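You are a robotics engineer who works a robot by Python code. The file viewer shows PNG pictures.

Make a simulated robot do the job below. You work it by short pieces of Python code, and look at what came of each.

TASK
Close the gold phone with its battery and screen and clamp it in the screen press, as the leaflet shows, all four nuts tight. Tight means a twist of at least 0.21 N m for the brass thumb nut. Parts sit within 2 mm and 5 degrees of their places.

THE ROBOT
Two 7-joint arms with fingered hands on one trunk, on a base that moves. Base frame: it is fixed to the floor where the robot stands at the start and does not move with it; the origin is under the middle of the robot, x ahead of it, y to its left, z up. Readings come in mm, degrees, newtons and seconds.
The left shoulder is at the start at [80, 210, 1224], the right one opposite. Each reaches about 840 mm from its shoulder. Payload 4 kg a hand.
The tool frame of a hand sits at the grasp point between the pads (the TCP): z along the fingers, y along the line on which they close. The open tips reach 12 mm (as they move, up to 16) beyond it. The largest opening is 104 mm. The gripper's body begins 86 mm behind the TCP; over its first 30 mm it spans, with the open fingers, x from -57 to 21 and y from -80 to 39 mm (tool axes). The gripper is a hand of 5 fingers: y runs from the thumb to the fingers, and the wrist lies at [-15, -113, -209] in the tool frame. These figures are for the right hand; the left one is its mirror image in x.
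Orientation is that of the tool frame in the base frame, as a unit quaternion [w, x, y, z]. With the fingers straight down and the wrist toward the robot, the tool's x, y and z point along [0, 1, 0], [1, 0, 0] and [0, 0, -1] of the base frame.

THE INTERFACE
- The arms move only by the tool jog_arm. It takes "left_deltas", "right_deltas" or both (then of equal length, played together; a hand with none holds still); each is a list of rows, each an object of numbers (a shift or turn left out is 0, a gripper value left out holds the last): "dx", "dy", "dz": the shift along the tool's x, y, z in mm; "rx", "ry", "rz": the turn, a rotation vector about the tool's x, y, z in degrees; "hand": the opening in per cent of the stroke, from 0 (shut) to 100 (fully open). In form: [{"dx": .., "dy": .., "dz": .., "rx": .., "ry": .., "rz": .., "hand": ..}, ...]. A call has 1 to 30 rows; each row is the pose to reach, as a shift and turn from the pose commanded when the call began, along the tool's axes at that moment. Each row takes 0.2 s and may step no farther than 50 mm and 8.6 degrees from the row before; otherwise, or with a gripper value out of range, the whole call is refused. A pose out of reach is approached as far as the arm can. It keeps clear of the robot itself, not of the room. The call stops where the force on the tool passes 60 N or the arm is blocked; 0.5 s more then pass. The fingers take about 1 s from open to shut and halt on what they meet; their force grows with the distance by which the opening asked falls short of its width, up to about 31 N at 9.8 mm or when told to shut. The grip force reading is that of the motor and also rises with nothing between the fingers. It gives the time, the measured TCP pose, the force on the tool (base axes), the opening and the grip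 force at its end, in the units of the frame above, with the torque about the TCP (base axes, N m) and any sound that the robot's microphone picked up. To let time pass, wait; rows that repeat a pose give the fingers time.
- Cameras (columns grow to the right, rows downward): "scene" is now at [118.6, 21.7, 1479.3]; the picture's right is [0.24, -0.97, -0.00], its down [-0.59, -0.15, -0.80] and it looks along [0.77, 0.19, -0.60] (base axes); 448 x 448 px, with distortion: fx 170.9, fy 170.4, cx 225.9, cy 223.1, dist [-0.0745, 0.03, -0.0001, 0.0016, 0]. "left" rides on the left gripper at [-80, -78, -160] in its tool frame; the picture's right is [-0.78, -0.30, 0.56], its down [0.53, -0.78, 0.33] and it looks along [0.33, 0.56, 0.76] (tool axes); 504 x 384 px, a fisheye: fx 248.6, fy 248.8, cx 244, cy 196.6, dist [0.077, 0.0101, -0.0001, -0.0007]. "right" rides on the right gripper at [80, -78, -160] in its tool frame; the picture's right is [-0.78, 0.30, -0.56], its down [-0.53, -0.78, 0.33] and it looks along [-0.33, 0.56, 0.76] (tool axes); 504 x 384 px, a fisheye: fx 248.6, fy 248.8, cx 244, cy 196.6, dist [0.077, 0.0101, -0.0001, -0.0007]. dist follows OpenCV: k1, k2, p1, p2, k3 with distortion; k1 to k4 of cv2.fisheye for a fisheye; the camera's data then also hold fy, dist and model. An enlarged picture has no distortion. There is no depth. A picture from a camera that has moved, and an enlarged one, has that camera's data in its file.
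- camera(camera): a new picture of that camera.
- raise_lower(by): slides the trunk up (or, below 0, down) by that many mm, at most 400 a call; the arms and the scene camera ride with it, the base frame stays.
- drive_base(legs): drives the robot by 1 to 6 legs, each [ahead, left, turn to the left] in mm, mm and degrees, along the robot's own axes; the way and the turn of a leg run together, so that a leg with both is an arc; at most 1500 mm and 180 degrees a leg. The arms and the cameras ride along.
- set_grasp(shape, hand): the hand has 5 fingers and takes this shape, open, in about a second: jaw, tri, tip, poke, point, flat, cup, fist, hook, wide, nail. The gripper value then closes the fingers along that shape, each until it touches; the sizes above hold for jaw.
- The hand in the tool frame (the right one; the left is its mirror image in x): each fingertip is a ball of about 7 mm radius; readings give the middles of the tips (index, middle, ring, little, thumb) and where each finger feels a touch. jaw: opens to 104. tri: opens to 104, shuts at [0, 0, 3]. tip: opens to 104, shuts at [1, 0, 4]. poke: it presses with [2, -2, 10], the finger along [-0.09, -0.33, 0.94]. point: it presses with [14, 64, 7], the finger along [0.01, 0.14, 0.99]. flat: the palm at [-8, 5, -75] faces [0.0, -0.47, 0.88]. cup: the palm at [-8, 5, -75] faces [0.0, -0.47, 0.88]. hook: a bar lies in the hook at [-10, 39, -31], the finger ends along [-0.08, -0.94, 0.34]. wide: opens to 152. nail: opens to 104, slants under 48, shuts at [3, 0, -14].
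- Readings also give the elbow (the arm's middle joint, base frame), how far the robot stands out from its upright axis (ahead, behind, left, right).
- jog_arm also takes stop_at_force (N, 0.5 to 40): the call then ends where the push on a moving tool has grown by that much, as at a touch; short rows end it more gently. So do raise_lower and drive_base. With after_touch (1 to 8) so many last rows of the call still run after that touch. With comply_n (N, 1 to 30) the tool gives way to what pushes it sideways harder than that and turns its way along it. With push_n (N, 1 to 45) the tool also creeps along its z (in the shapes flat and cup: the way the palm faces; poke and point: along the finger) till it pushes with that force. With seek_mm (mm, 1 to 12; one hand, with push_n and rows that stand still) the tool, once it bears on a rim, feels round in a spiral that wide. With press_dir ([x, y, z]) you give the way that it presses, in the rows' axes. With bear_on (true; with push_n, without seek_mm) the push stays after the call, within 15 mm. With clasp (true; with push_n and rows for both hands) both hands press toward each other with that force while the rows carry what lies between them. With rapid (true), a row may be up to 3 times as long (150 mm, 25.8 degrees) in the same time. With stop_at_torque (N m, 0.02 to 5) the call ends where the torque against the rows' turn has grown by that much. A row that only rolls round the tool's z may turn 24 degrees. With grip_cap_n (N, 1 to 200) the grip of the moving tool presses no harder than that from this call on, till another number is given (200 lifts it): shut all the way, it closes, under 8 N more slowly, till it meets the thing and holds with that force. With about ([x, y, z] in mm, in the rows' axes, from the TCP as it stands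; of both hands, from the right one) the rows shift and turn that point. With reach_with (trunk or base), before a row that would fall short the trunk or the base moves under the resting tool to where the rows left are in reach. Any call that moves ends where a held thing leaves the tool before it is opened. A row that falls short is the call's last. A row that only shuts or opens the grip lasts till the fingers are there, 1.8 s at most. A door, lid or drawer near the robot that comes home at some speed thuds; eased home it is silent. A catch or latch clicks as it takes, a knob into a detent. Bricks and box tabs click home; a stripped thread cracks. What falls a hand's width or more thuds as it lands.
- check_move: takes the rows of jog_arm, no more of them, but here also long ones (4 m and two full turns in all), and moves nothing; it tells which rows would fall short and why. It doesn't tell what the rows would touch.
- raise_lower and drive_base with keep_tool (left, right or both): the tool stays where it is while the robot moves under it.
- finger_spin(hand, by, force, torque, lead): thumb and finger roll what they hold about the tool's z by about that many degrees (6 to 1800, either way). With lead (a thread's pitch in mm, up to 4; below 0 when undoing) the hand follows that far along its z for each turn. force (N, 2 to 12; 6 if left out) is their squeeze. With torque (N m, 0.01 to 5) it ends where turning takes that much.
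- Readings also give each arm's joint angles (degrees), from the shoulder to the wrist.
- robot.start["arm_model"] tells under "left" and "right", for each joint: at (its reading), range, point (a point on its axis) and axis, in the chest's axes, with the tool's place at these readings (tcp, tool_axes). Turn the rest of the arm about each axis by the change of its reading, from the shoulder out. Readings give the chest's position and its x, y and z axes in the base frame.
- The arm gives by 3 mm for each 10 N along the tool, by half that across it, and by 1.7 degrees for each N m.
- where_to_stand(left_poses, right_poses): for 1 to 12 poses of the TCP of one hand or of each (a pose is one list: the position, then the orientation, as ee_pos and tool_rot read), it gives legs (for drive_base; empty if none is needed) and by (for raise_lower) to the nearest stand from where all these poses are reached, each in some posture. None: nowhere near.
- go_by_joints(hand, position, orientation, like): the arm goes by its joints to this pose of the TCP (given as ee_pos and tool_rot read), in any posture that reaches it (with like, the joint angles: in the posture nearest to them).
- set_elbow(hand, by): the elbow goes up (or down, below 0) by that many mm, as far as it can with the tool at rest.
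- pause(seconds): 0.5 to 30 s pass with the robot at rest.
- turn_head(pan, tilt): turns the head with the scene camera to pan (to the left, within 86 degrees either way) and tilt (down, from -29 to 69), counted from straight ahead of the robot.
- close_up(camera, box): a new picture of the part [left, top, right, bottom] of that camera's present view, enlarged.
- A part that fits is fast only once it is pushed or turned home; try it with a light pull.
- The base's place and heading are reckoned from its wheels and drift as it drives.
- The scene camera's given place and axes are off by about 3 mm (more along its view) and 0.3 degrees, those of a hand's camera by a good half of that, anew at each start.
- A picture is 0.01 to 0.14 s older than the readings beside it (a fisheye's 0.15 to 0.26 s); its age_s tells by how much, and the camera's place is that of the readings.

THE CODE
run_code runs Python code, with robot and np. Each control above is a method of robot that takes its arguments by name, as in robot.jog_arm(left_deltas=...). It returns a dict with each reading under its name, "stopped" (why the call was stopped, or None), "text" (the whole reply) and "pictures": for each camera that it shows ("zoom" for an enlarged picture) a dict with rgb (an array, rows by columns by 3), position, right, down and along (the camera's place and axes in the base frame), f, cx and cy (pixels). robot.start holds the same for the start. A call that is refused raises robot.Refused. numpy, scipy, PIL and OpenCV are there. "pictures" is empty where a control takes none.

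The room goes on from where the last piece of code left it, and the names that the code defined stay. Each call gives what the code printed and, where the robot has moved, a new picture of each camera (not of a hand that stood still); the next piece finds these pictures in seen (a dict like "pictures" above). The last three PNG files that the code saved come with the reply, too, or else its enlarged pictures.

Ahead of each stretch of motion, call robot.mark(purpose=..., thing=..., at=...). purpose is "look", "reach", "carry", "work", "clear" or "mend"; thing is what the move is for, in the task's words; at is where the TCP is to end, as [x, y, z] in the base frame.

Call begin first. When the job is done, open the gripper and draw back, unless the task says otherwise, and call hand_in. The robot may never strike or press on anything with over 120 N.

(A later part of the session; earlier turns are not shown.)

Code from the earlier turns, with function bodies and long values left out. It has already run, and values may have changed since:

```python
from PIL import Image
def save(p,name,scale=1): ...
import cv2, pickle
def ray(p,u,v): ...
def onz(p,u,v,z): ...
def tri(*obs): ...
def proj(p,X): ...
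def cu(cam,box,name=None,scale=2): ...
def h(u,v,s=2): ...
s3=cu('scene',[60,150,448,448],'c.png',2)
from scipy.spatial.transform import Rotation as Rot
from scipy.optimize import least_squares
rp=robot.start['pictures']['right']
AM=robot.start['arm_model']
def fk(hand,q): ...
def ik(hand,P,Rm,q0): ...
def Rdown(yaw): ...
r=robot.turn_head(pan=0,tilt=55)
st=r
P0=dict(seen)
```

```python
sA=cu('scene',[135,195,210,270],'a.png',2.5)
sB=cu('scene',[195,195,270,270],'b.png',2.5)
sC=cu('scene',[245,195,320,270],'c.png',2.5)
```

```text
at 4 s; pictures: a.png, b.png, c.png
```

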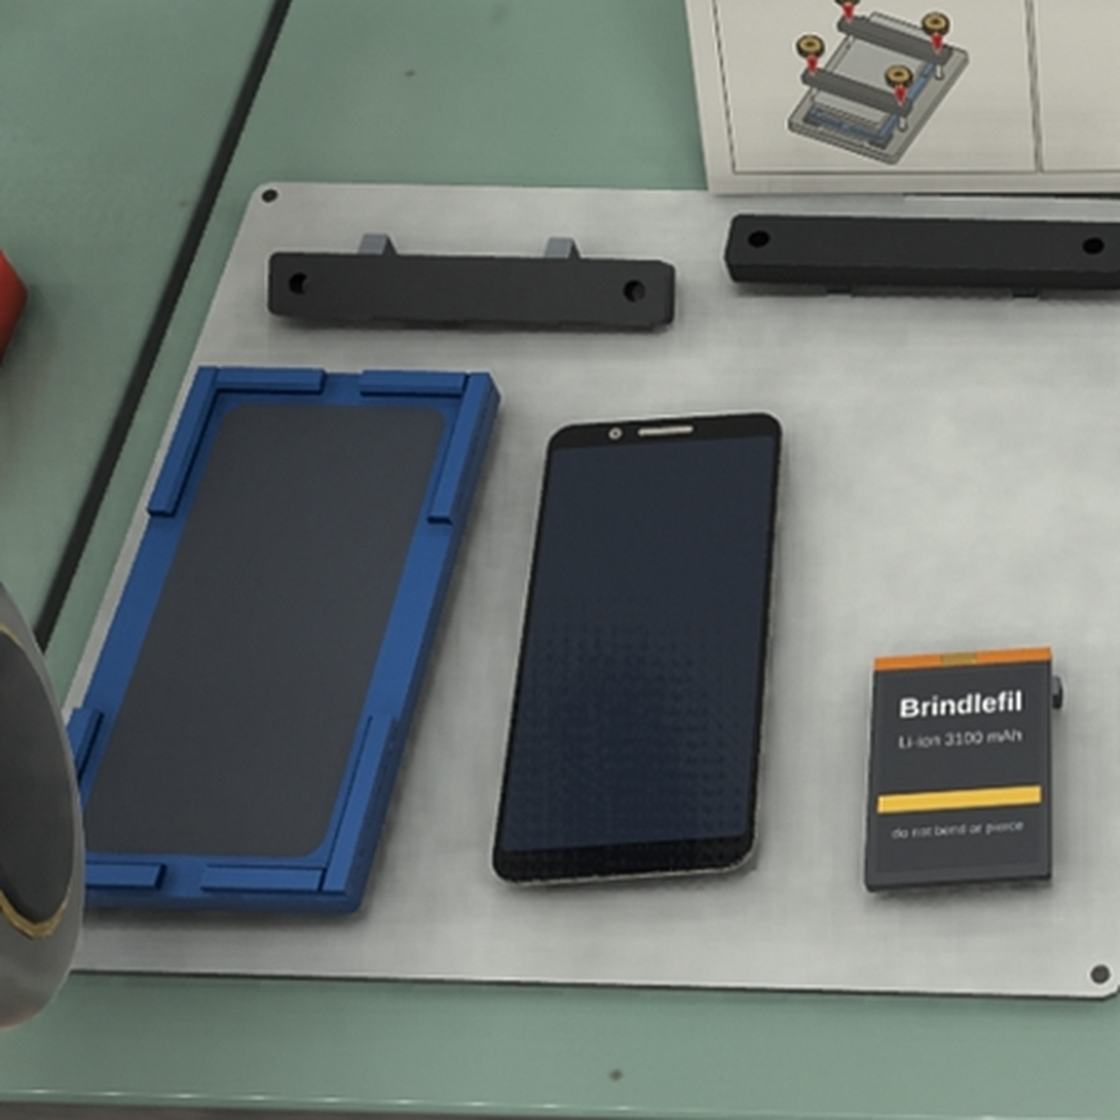

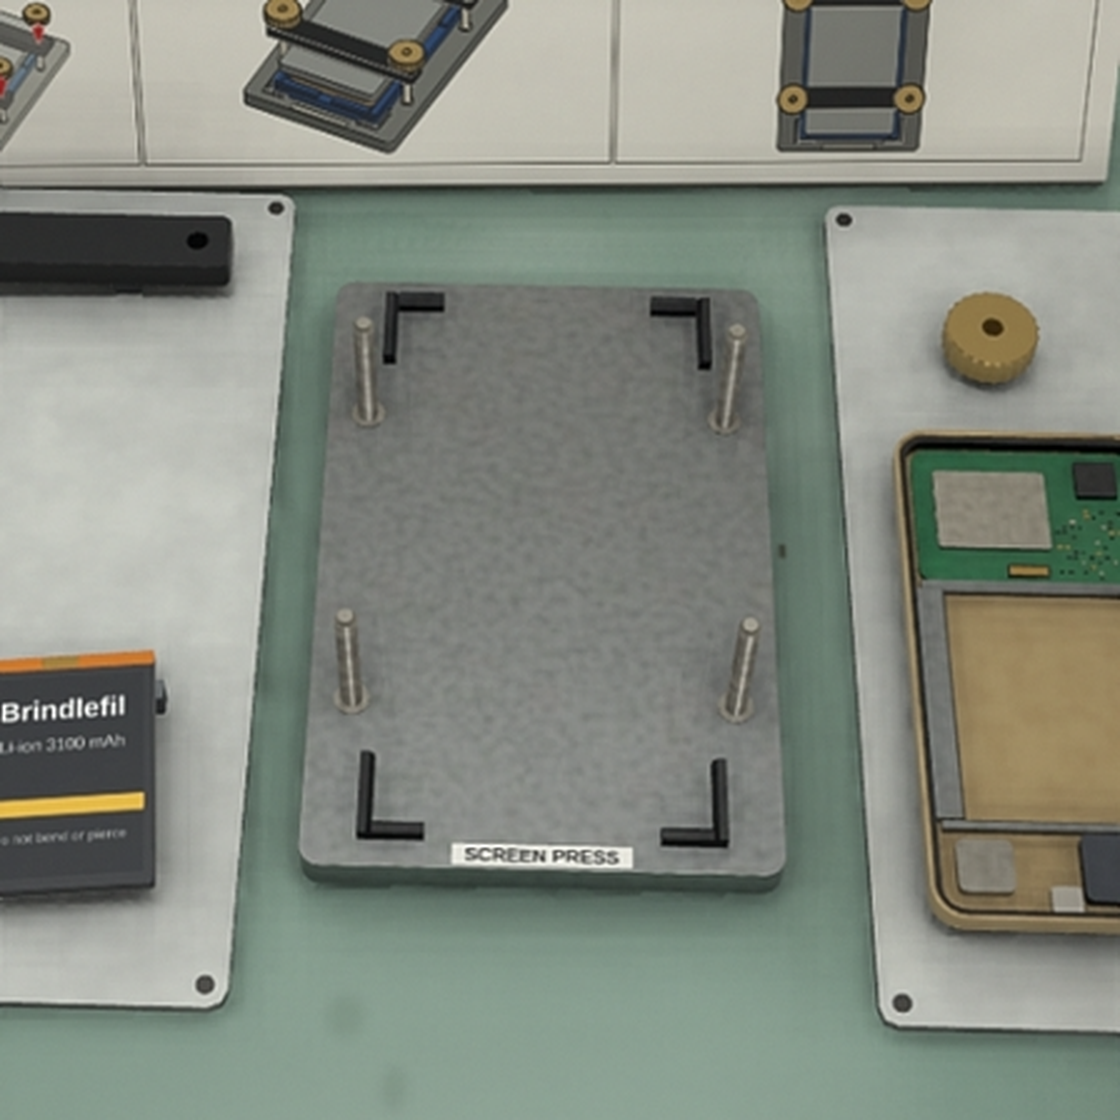

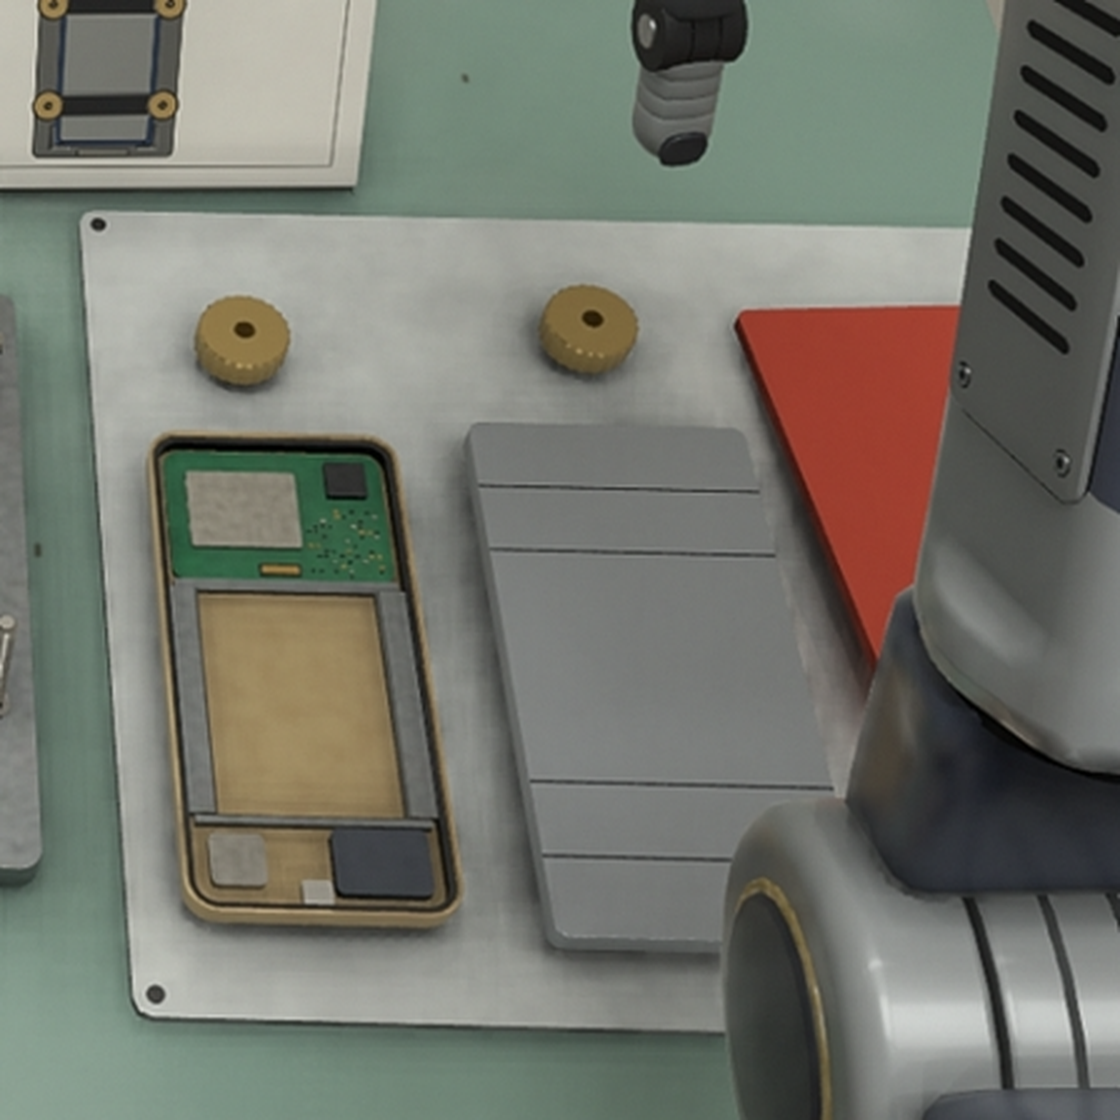

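```python
lA=cu('left',[285,215,445,375],'a.png',2.2)
lB=cu('left',[350,150,504,340],'b.png',2.2)
rA=cu('right',[0,130,170,320],'c.png',2.2)
```

```text
at 4 s; pictures: a.png, b.png, c.png
```

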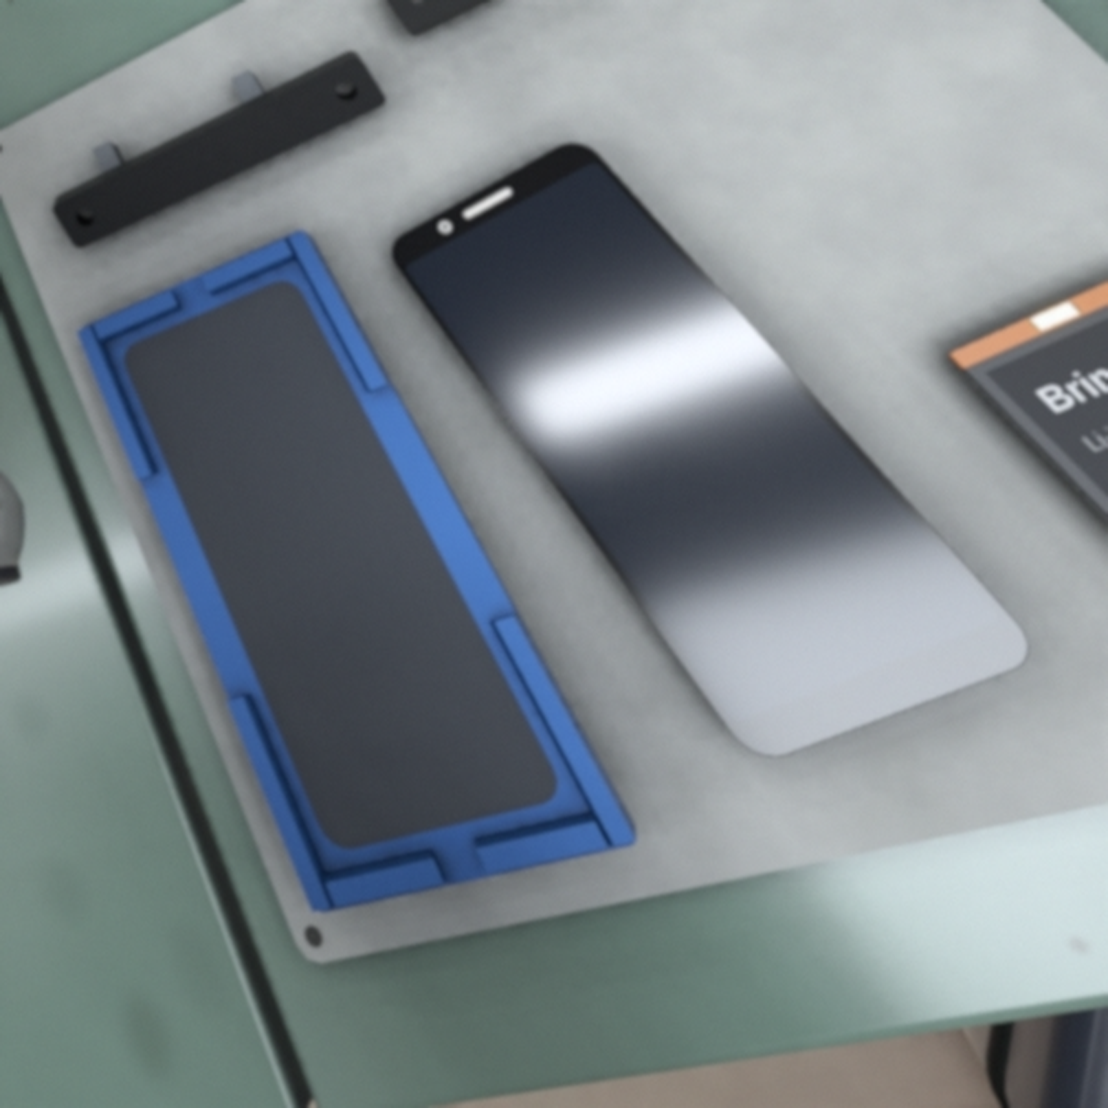

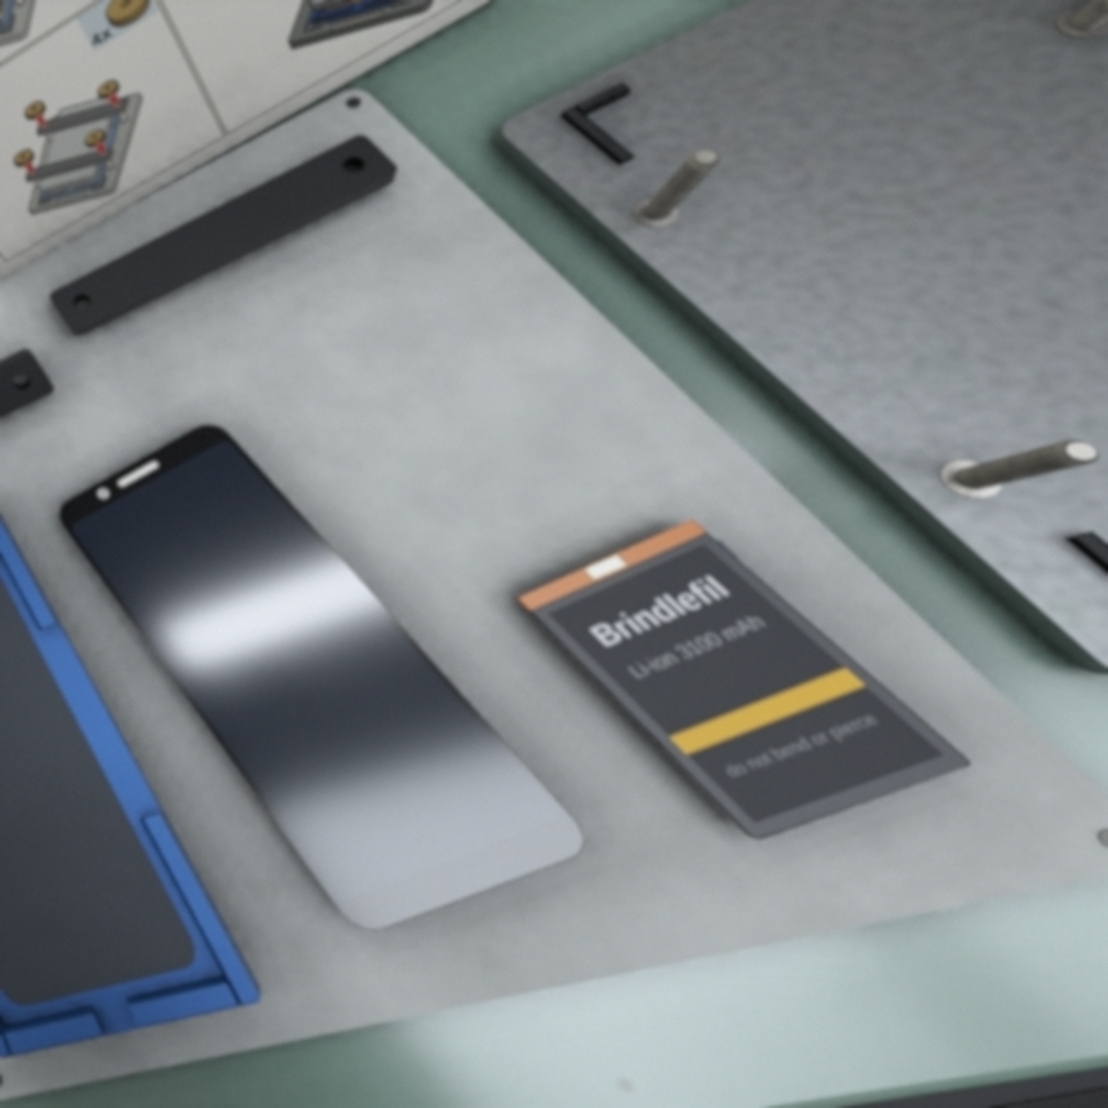

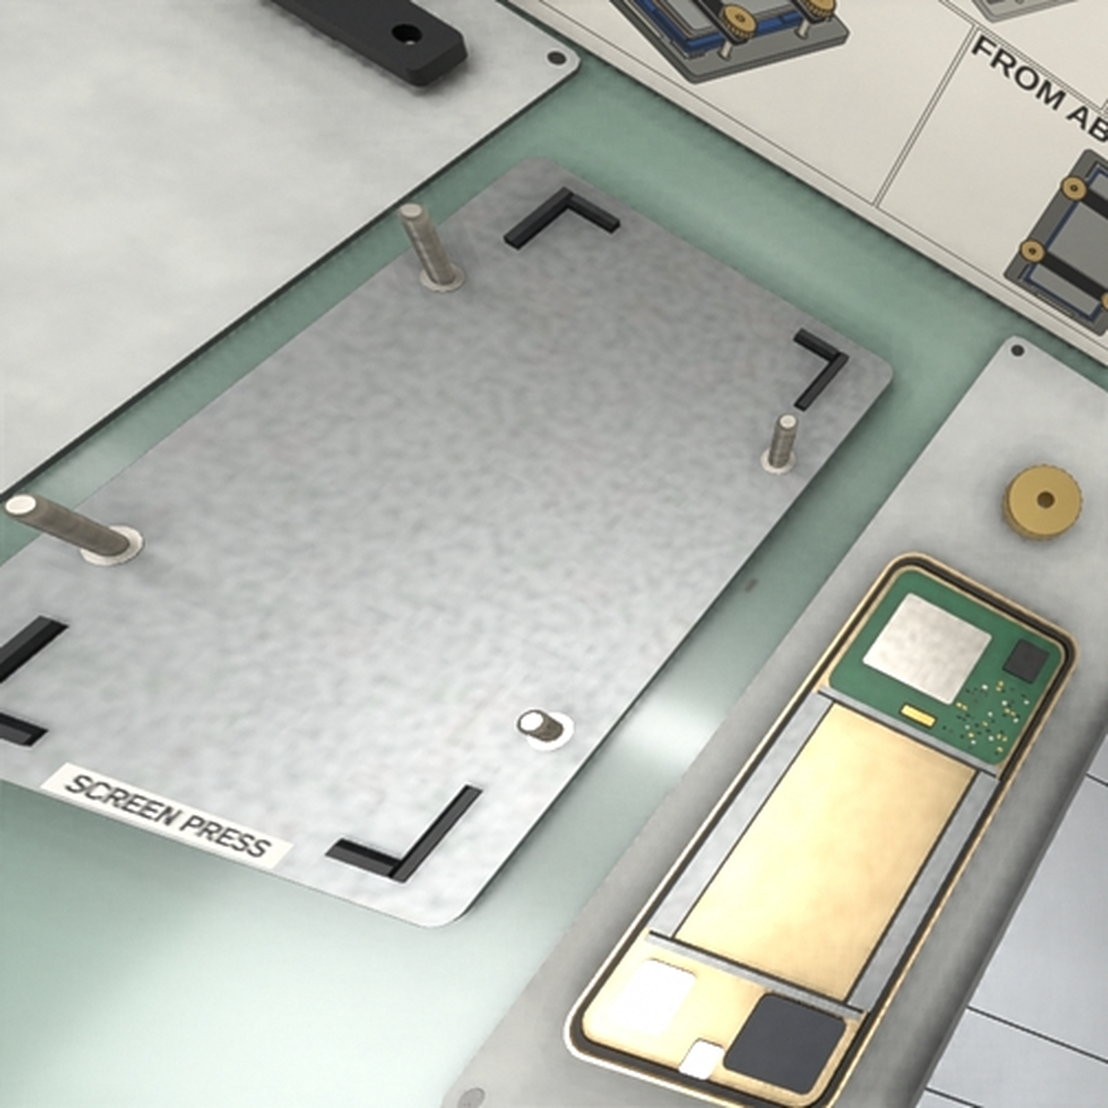

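```python
OBS=[]  # (cam, pic, name, u, v)
def add(cam,p,s,**pts):
    for n,(u,v) in pts.items(): OBS.append((cam,{k:p[k] for k in p if k!='rgb'},n,*h(u,v,s)))
add('scene',sB,2.5,LBR=(276,208),LFR=(205,984),RBL=(843,219),RFL=(902,1002),tBL=(364,324),tBR=(737,331),tFL=(345,616),tFR=(750,625),bBL=(368,417),bBR=(724,423),bFL=(351,701),bFR=(737,711),n1=(992,327),b1R=(198,240),sp1=(782,551))
add('right',rA,2.2,LBR=(556,58),RBL=(1017,350),RFL=(471,1098),tBL=(412,211),tBR=(788,421),tFL=(20,504),tFR=(532,722),bBL=(442,278),bBR=(778,461),bFL=(112,545),bFR=(548,730),n1=(1045,499),b1R=(406,34),sp1=(751,585))
add('left',lB,2.2,LBR=(353,102),tBL=(706,157),tFL=(1080,452),bBL=(658,213),bFL=(972,478),b1R=(353,164),b1L=(82,300),b2R=(21,380),scam=(104,493),bcon=(605,567),sp2=(626,1084))
add('scene',sA,2.5,b2L=(297,283),b2R=(634,291),b1L=(759,239),scam=(615,433),bcon=(958,658),sp2=(616,1075))
add('left',lA,2.2,b2L=(85,217))
CAL={c:np.zeros(6) for c in ('scene','left','right')}
def cor(p,cam,x=None):
    x=CAL[cam] if x is None else x
    R=np.stack([p['right'],p['down'],p['along']],1)
    U,_,Vt=np.linalg.svd(R); R=U@Vt
    R2=R@Rot.from_rotvec(np.radians(x[3:])).as_matrix()
    q=dict(p); q['position']=p['position']+R@x[:3]; q['right'],q['down'],q['along']=R2.T
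    return q
PTS={}
def bundle(obs=None,verbose=True,extra=None):
    obs=OBS if obs is None else obs
    names=sorted({o[2] for o in obs}); names=[n for n in names if len({tuple(o[1]['position']) for o in obs if o[2]==n})>1]
    obs=[o for o in obs if o[2] in names]
    X0=[tri(*[(cor(o[1],o[0]),o[3],o[4]) for o in obs if o[2]==n])[0] for n in names]
    cams=['scene','left','right']
    sig={'scene':[3,3,4,.3,.3,.3],'left':[1.7,1.7,2.3,.17,.17,.17],'right':[1.7,1.7,2.3,.17,.17,.17]}
    loc=[]
    for c,p,n,u,v in obs:
        o,d=ray(p,u,v); R=np.stack([p['right'],p['down'],p['along']],1); U,_,Vt=np.linalg.svd(R); R=U@Vt
        dl=np.linalg.solve(np.stack([p['right'],p['down'],p['along']],1),d); loc.append((o,R,dl/np.linalg.norm(dl)))
    O=np.array([l[0] for l in loc]); RR=np.array([l[1] for l in loc]); DL=np.array([l[2] for l in loc])
    ci=np.array([cams.index(o[0]) for o in obs]); ni=np.array([names.index(o[2]) for o in obs])
    sg=np.array([0.35 if o[0]=='scene' else 0.25 for o in obs])
    def res(x):
        C=x[:18].reshape(3,6); X=x[18:].reshape(-1,3)
        Rc=Rot.from_rotvec(np.radians(C[:,3:])).as_matrix()
        o=O+np.einsum('nij,nj->ni',RR,C[ci,:3]); d=np.einsum('nij,njk,nk->ni',RR,Rc[ci],DL)
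        e=np.cross(X[ni]-o,d)
        return e,C,X
    def f(x):
        e,C,X=res(x)
        out=[(e/sg[:,None]).ravel(),(C/np.array([sig[c] for c in cams])).ravel()]
        if extra: out.append(extra(dict(zip(names,X))))
        return np.concatenate(out)
    s=least_squares(f,np.r_[np.concatenate([CAL[c] for c in cams]),np.ravel(X0)],loss='soft_l1',f_scale=2)
    e,C,X=res(s.x)
    for i,c in enumerate(cams): CAL[c]=C[i].copy()
    PTS.update(dict(zip(names,X)))
    en=np.linalg.norm(e,axis=1)
    cov=np.linalg.inv(s.jac.T@s.jac); sd=np.sqrt(np.diag(cov))
    if verbose:
        for i,c in enumerate(cams): print(c,CAL[c],'+-',sd[6*i:6*i+6])
        print('rms',np.sqrt((en**2).mean()).round(2),[(o[0],o[2],round(x,2)) for o,x in zip(obs,en) if x>0.6],'pt sd',sd[18:21])
def flat(D):
    out=[]
    for grp in (['tBL','tBR','tFL','tFR'],['bBL','bBR','bFL','bFR'],['LBR','RBL','RFL','LFR','LFL','LBL','RFR','RBR'],['b1L','b1R','b2L','b2R']):
        z=np.array([D[n][2] for n in grp if n in D]); out+=list((z-z.mean())/0.2)
    for k in ('BL','BR','FL','FR'): out+=list((D['t'+k]-D['b'+k])[:2]/0.2)
    return np.array(out)
bundle(extra=flat)
T=np.array([PTS[k] for k in ('tBL','tBR','tFL','tFR')])
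ORG=T.mean(0); ORG[2]=0
ua=(T[0]+T[1]-T[2]-T[3])/2; va=(T[0]+T[2]-T[1]-T[3])/2
print(ORG,np.degrees(np.arctan2(ua[1],ua[0])),np.degrees(np.arctan2(va[1],va[0]))-90,np.linalg.norm(ua),np.linalg.norm(va))
TH=(np.degrees(np.arctan2(ua[1],ua[0]))+np.degrees(np.arctan2(va[1],va[0]))-90)/2
RW=Rot.from_euler('z',TH,degrees=True).as_matrix()
def W(X): return (np.array(X,float)-ORG)@RW
def B(X): return np.array(X,float)@RW.T+ORG
for n in PTS: print(n,W(PTS[n]))
print('left',W(st['left_ee_pos']),'right',W(st['right_ee_pos']),'chest',W(st['chest position']))
```

```text
scene [ 3.4  -1.46  1.35  0.04 -0.11  0.4 ] +- [1.83 1.96 2.57 0.13 0.12 0.11]
left [-0.57  0.02 -0.72 -0.02 -0.11 -0.12] +- [1.52 1.35 1.7  0.13 0.15 0.13]
right [-1.03  0.23  0.08 -0.06  0.08  0.08] +- [1.47 1.36 1.75 0.12 0.13 0.13]
rms 0.37 [('scene', 'bFR', np.float64(0.73)), ('scene', 'b1R', np.float64(0.84)), ('right', 'bFR', np.float64(0.62)), ('scene', 'b2R', np.float64(1.56))] pt sd [2.14 1.75 3.72]
[810.43 186.94   0.  ] 24.166538757291406 24.232454897516348 96.28054733024393 106.23212729765409
LBR [135.19  87.72 825.9 ]
RBL [135.22 -94.73 825.9 ]
RFL [-128.45  -94.46  825.89]
b1L [106.68 214.59 844.31]
b1R [106.12 108.7  844.35]
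b2L [ 86.9  357.25 844.2 ]
b2R [ 87.34 251.87 844.12]
bBL [ 47.93  53.07 835.56]
bBR [ 48.22 -53.15 835.5 ]
bFL [-48.05  53.11 835.63]
bFR [-48.22 -53.01 835.5 ]
bcon [-40.52 134.67 839.9 ]
n1 [  82.22 -134.98  840.06]
scam [ 34.89 247.8  839.51]
sp1 [ 12.15 -70.12 821.44]
sp2 [-158.05  213.03  822.97]
tBL [ 48.03  53.05 880.82]
tBR [ 48.26 -53.11 880.86]
tFL [-48.09  53.18 880.87]
tFR [-48.19 -53.12 880.87]
left [  40.96  316.37 1105.  ] right [  27.88 -172.09 1065.1 ] chest [-487.06   10.42 1224.4 ]
at 4 s; pictures: none, as the robot has not moved
```

```python
from PIL import ImageDraw
def C(p,cam): return cor(p,cam)
def T2(*obs):
    X,e=tri(*[(cor(p,c),*h(u,v,s)) for c,p,s,u,v in obs]); return W(X),e
def Z(c,p,s,u,v,z): return W(onz(cor(p,c),*h(u,v,s),z))
def ortho(p,cam,z,u0,u1,v0,v1,name=None,ppm=6,grid=10,ret=False):
    # top view: up = +u, left = +v
    q=cor(p,cam)
    us=u1-(np.arange(int((u1-u0)*ppm))+0.5)/ppm; vs=v1-(np.arange(int((v1-v0)*ppm))+0.5)/ppm
    V,U=np.meshgrid(vs,us); X=B(np.stack([U.ravel(),V.ravel(),np.full(U.size,z)],1))
    px=proj(q,X).reshape(len(us),len(vs),2).astype(np.float32)
    im=cv2.remap(p['rgb'],px[...,0],px[...,1],cv2.INTER_CUBIC)
    if ret: return im,us,vs
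    I=Image.fromarray(im).convert('RGBA'); ov=Image.new('RGBA',I.size,(0,0,0,0)); d=ImageDraw.Draw(ov)
    if grid:
        for u in np.arange(np.ceil(u0/grid)*grid,u1,grid):
            y=(u1-u)*ppm; d.line([(0,y),(I.width,y)],fill=(255,255,0,70)); d.text((2,y),str(int(u)),fill=(255,0,255,255))
        for v in np.arange(np.ceil(v0/grid)*grid,v1,grid):
            x=(v1-v)*ppm; d.line([(x,0),(x,I.height)],fill=(255,255,0,70)); d.text((x+1,2),str(int(v)),fill=(255,0,255,255))
    I=Image.alpha_composite(I,ov).convert('RGB')
    if name: I.save(name)
    return I
def zoomat(cam,X,half=42,name=None,scale=2,pic=None):
    p=pic or robot.camera(camera=cam)['pictures'][cam]
    u,v=proj(cor(p,cam),B(X))[0]
    H,Wd=p['rgb'].shape[:2]
    u=min(max(u,half),Wd-half); v=min(max(v,half),H-half)
    return cu(cam,[u-half,v-half,u+half,v+half],name,scale)
print('mould wall corner BL',T2(('scene',sA,2.5,199,367),('left',lA,2.2,79,331)))
print('mould notch wall end R back',T2(('scene',sA,2.5,449,517),('left',lA,2.2,385,385)))
print('mould notch wall end L back',T2(('scene',sA,2.5,149,512),('left',lA,2.2,139,479)))
print('mould FR',T2(('scene',sA,2.5,346,893),('left',lA,2.2,636,840)))
print('batt corner',T2(('scene',sA,2.5,875,658),('left',lB,2.2,517,599)),T2(('scene',sA,2.5,1051,647),('left',lB,2.2,696,519)),T2(('scene',sA,2.5,866,886),('left',lB,2.2,757,838)),T2(('scene',sA,2.5,1051,877),('left',lB,2.2,970,762)))
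print('phone conn',T2(('scene',sC,2.5,280,569),('right',rA,2.2,918,715)))
print('phone shield',T2(('scene',sC,2.5,189,547),('right',rA,2.2,862,660)))
print('phone rib',T2(('scene',sC,2.5,199,594),('right',rA,2.2,832,701)),T2(('scene',sC,2.5,216,812),('right',rA,2.2,674,933)))
rB=zoomat('right',[-20,-135,835],60,'a.png',2.2,P0['right'])
rC=zoomat('right',[-20,-240,835],70,'b.png',2.2,P0['right'])
ortho(lA,'left',843,-135,110,190,385,'c.png',ppm=5)
```

```text
mould wall corner BL (array([ 49.2 , 374.92, 849.91]), [0.08, 0.08])
mould notch wall end R back (array([ -1.79, 287.59, 847.92]), [0.56, 0.56])
mould notch wall end L back (array([ -1.92, 375.49, 847.96]), [0.1, 0.1])
mould FR (array([-119.11,  287.23,  846.73]), [0.17, 0.17])
batt corner (array([-40.98, 158.62, 839.42]), [0.44, 0.44]) (array([-36.38, 108.38, 840.25]), [0.01, 0.01]) (array([-110.31,  151.01,  839.32]), [0.15, 0.15]) (array([-105.66,  101.83,  837.55]), [0.19, 0.19])
phone conn (array([  -3.37, -137.81,  838.6 ]), [0.14, 0.14])
phone shield (array([   4.41, -112.6 ,  837.06]), [0.37, 0.37])
phone rib (array([ -10.63, -113.26,  836.17]), [0.8, 0.8]) (array([ -80.79, -112.67,  837.53]), [0.01, 0.01])
at 4 s; pictures: a.png, b.png, c.png
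```

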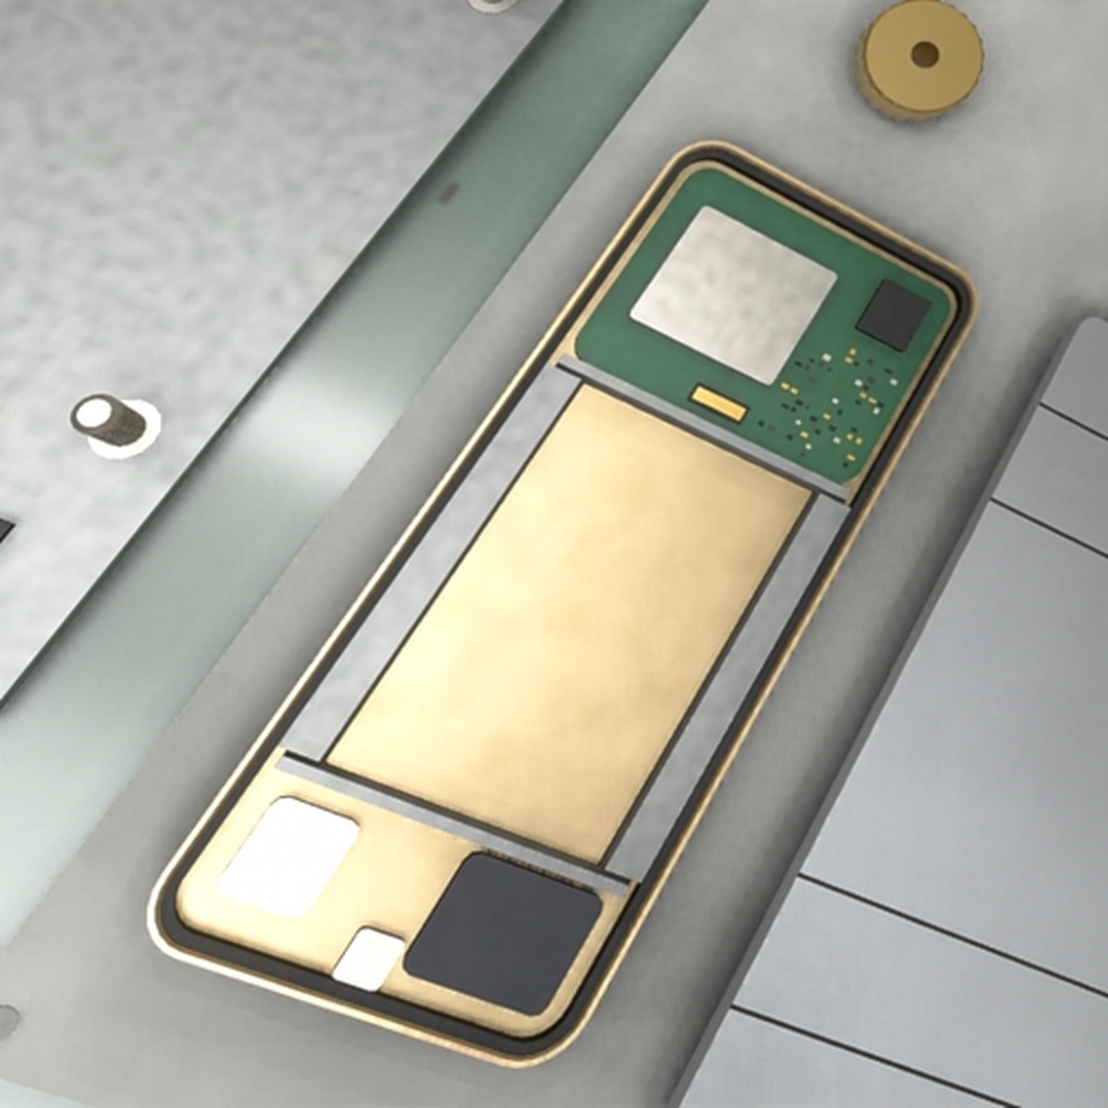

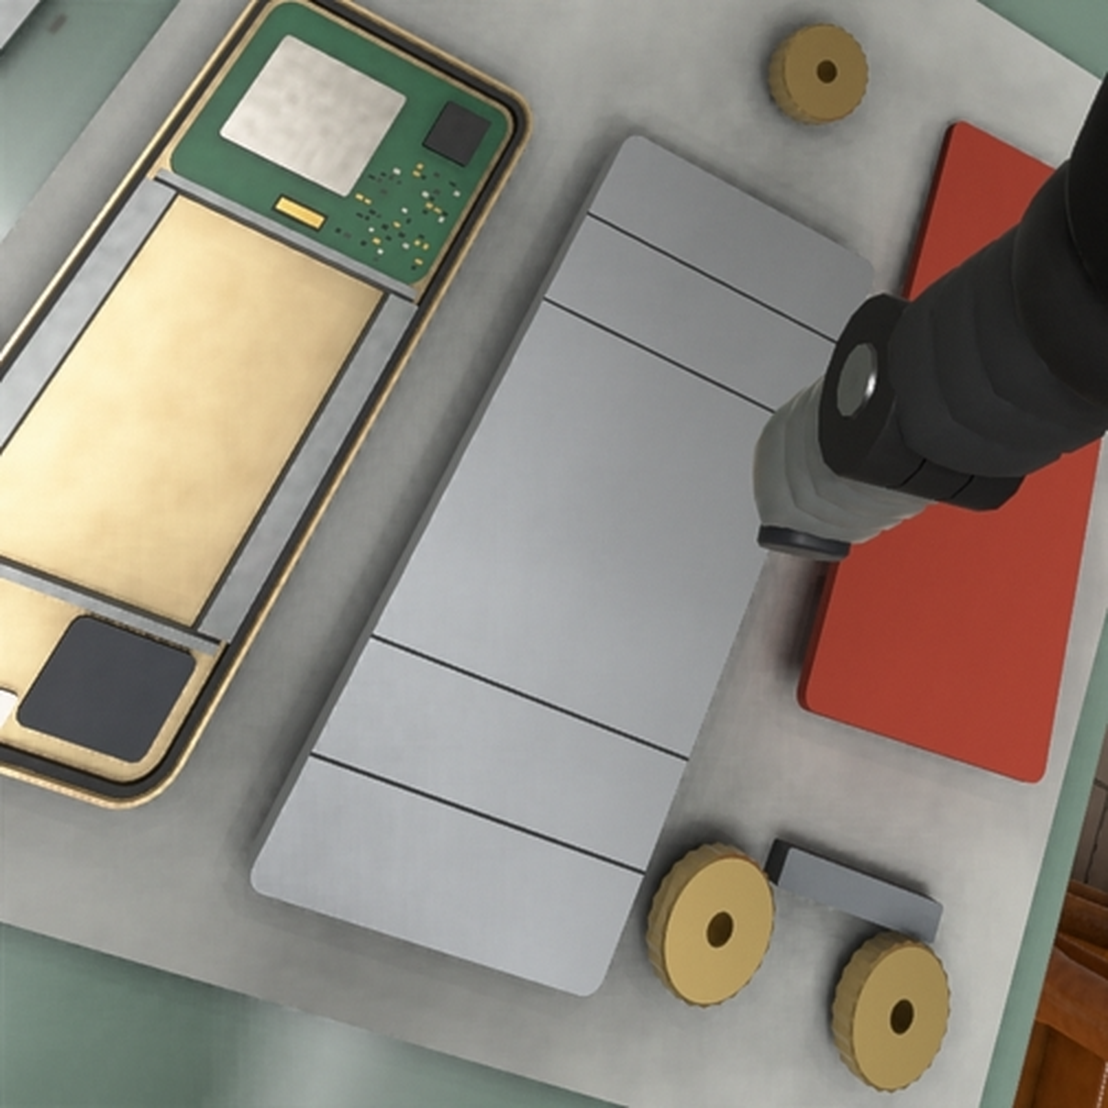

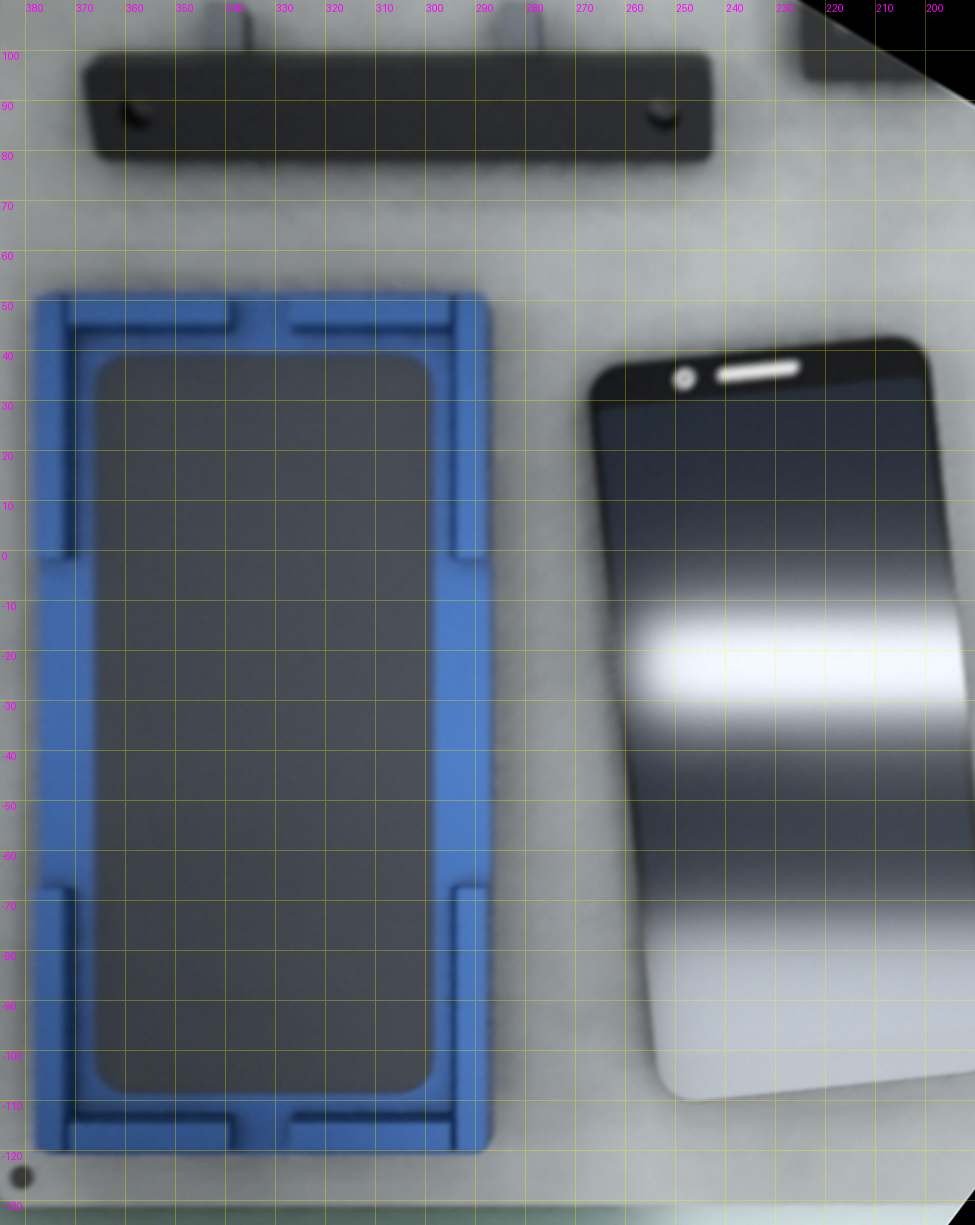

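```python
def crop(p,box,s,name,sc=6):
    # box in displayed coordinates at scale s
    im=Image.fromarray(p['rgb']); b=[x/s for x in box]
    im=im.resize((int((b[2]-b[0])*sc),int((b[3]-b[1])*sc)),Image.BICUBIC,box=b)
    if name: im.save(name)
    return im
ortho(rA,'right',838,-105,105,-75,75,'a.png',ppm=5)
ortho(rB,'right',842,-125,60,-190,-90,'b.png',ppm=6)
im=crop(sA,[180,660,560,960],2.5,None,7); im=Image.fromarray(np.uint8(255*(np.array(im)/255.)**0.6)); im.save('c.png')
```

```text
at 4 s; pictures: a.png, b.png, c.png
```

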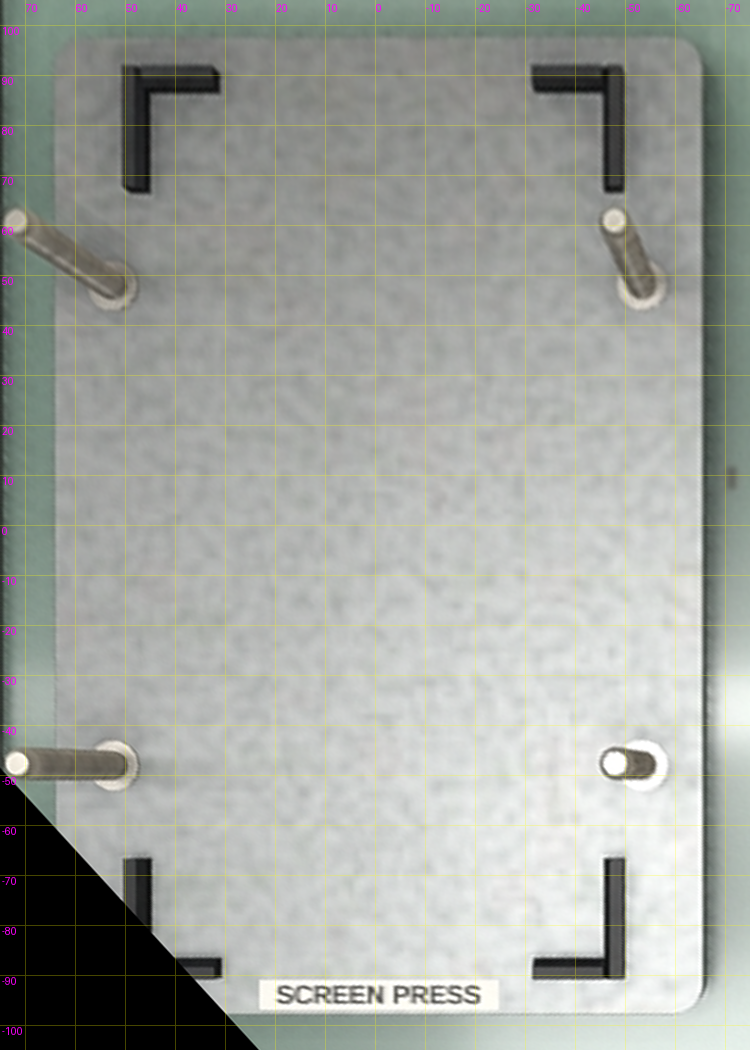

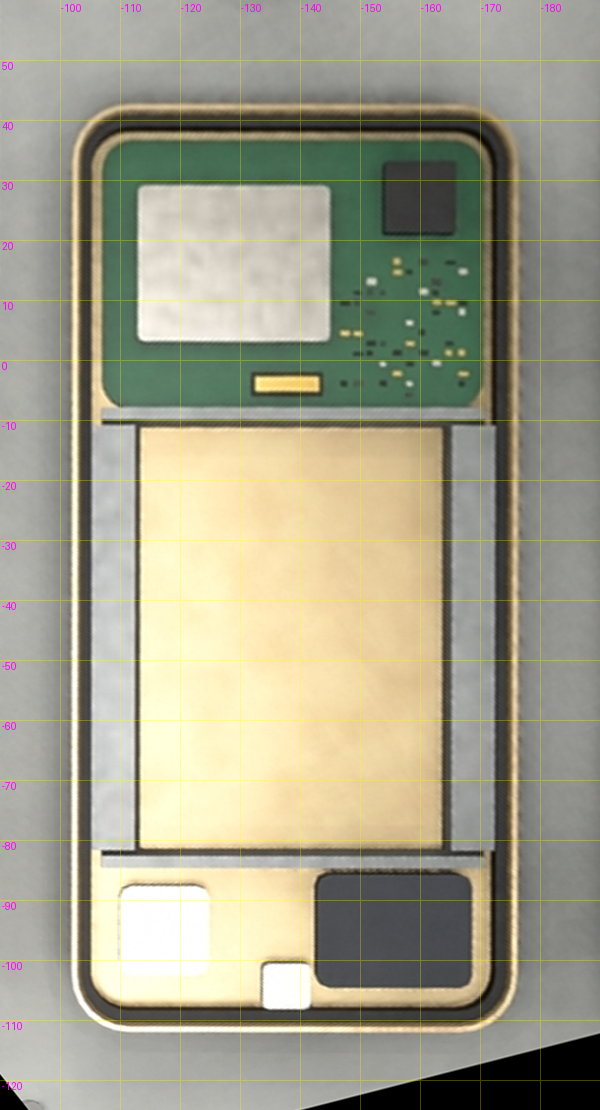

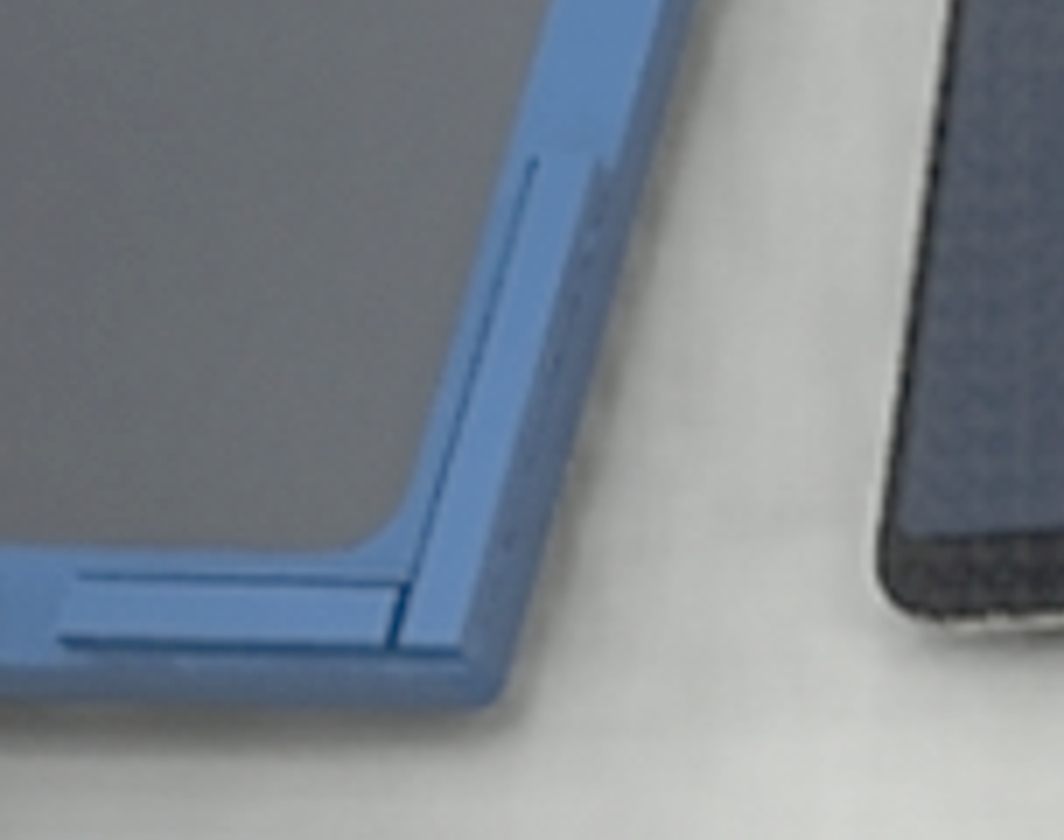

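```python
def onplane(c,p,s,u,v,ax,val):
    o,d=ray(cor(p,c),*h(u,v,s)); o=W(o); d=d@RW
    return o+d*(val-o[ax])/d[ax]
def cr(x,y,box=(180,660),sc=7,s=2.5): return box[0]+x/sc*s,box[1]+y/sc*s
print('cam',W(sA['position']),W(lA['position']),W(rA['position']))
t=Z('scene',sA,2.5,*cr(300,642),848); print(t)
for y in (642,655,665,706): print(y,onplane('scene',sA,2.5,*cr(300,y),0,t[0]))
t=Z('scene',sA,2.5,*cr(597,160),848); print(t)
for x,y in [(597,160),(612,170),(640,60),(680,60)]: print(x,y,onplane('scene',sA,2.5,*cr(x,y),1,t[1]))
ortho(sA,'scene',848,-135,65,275,390,'a.png',ppm=5)
ortho(lA,'left',848,-135,65,275,390,'b.png',ppm=5)
rD=cu('right',[180,120,330,270],'c.png',2)
```

```text
cam [-385.5    13.68 1454.2 ] [ -33.7   232.94 1264.2 ] [ -52.12  -95.91 1225.5 ]
[-118.93  302.38  848.  ]
642 [-118.93  302.38  848.  ]
655 [-118.93  303.47  844.98]
665 [-118.93  304.32  842.63]
706 [-118.93  307.84  832.89]
[-67.29 287.01 848.  ]
597 160 [-67.29 287.01 848.  ]
612 170 [-66.34 287.01 844.12]
640 60 [-54.25 287.01 844.69]
680 60 [-49.3  287.01 835.71]
at 4 s; pictures: a.png, b.png, c.png
```

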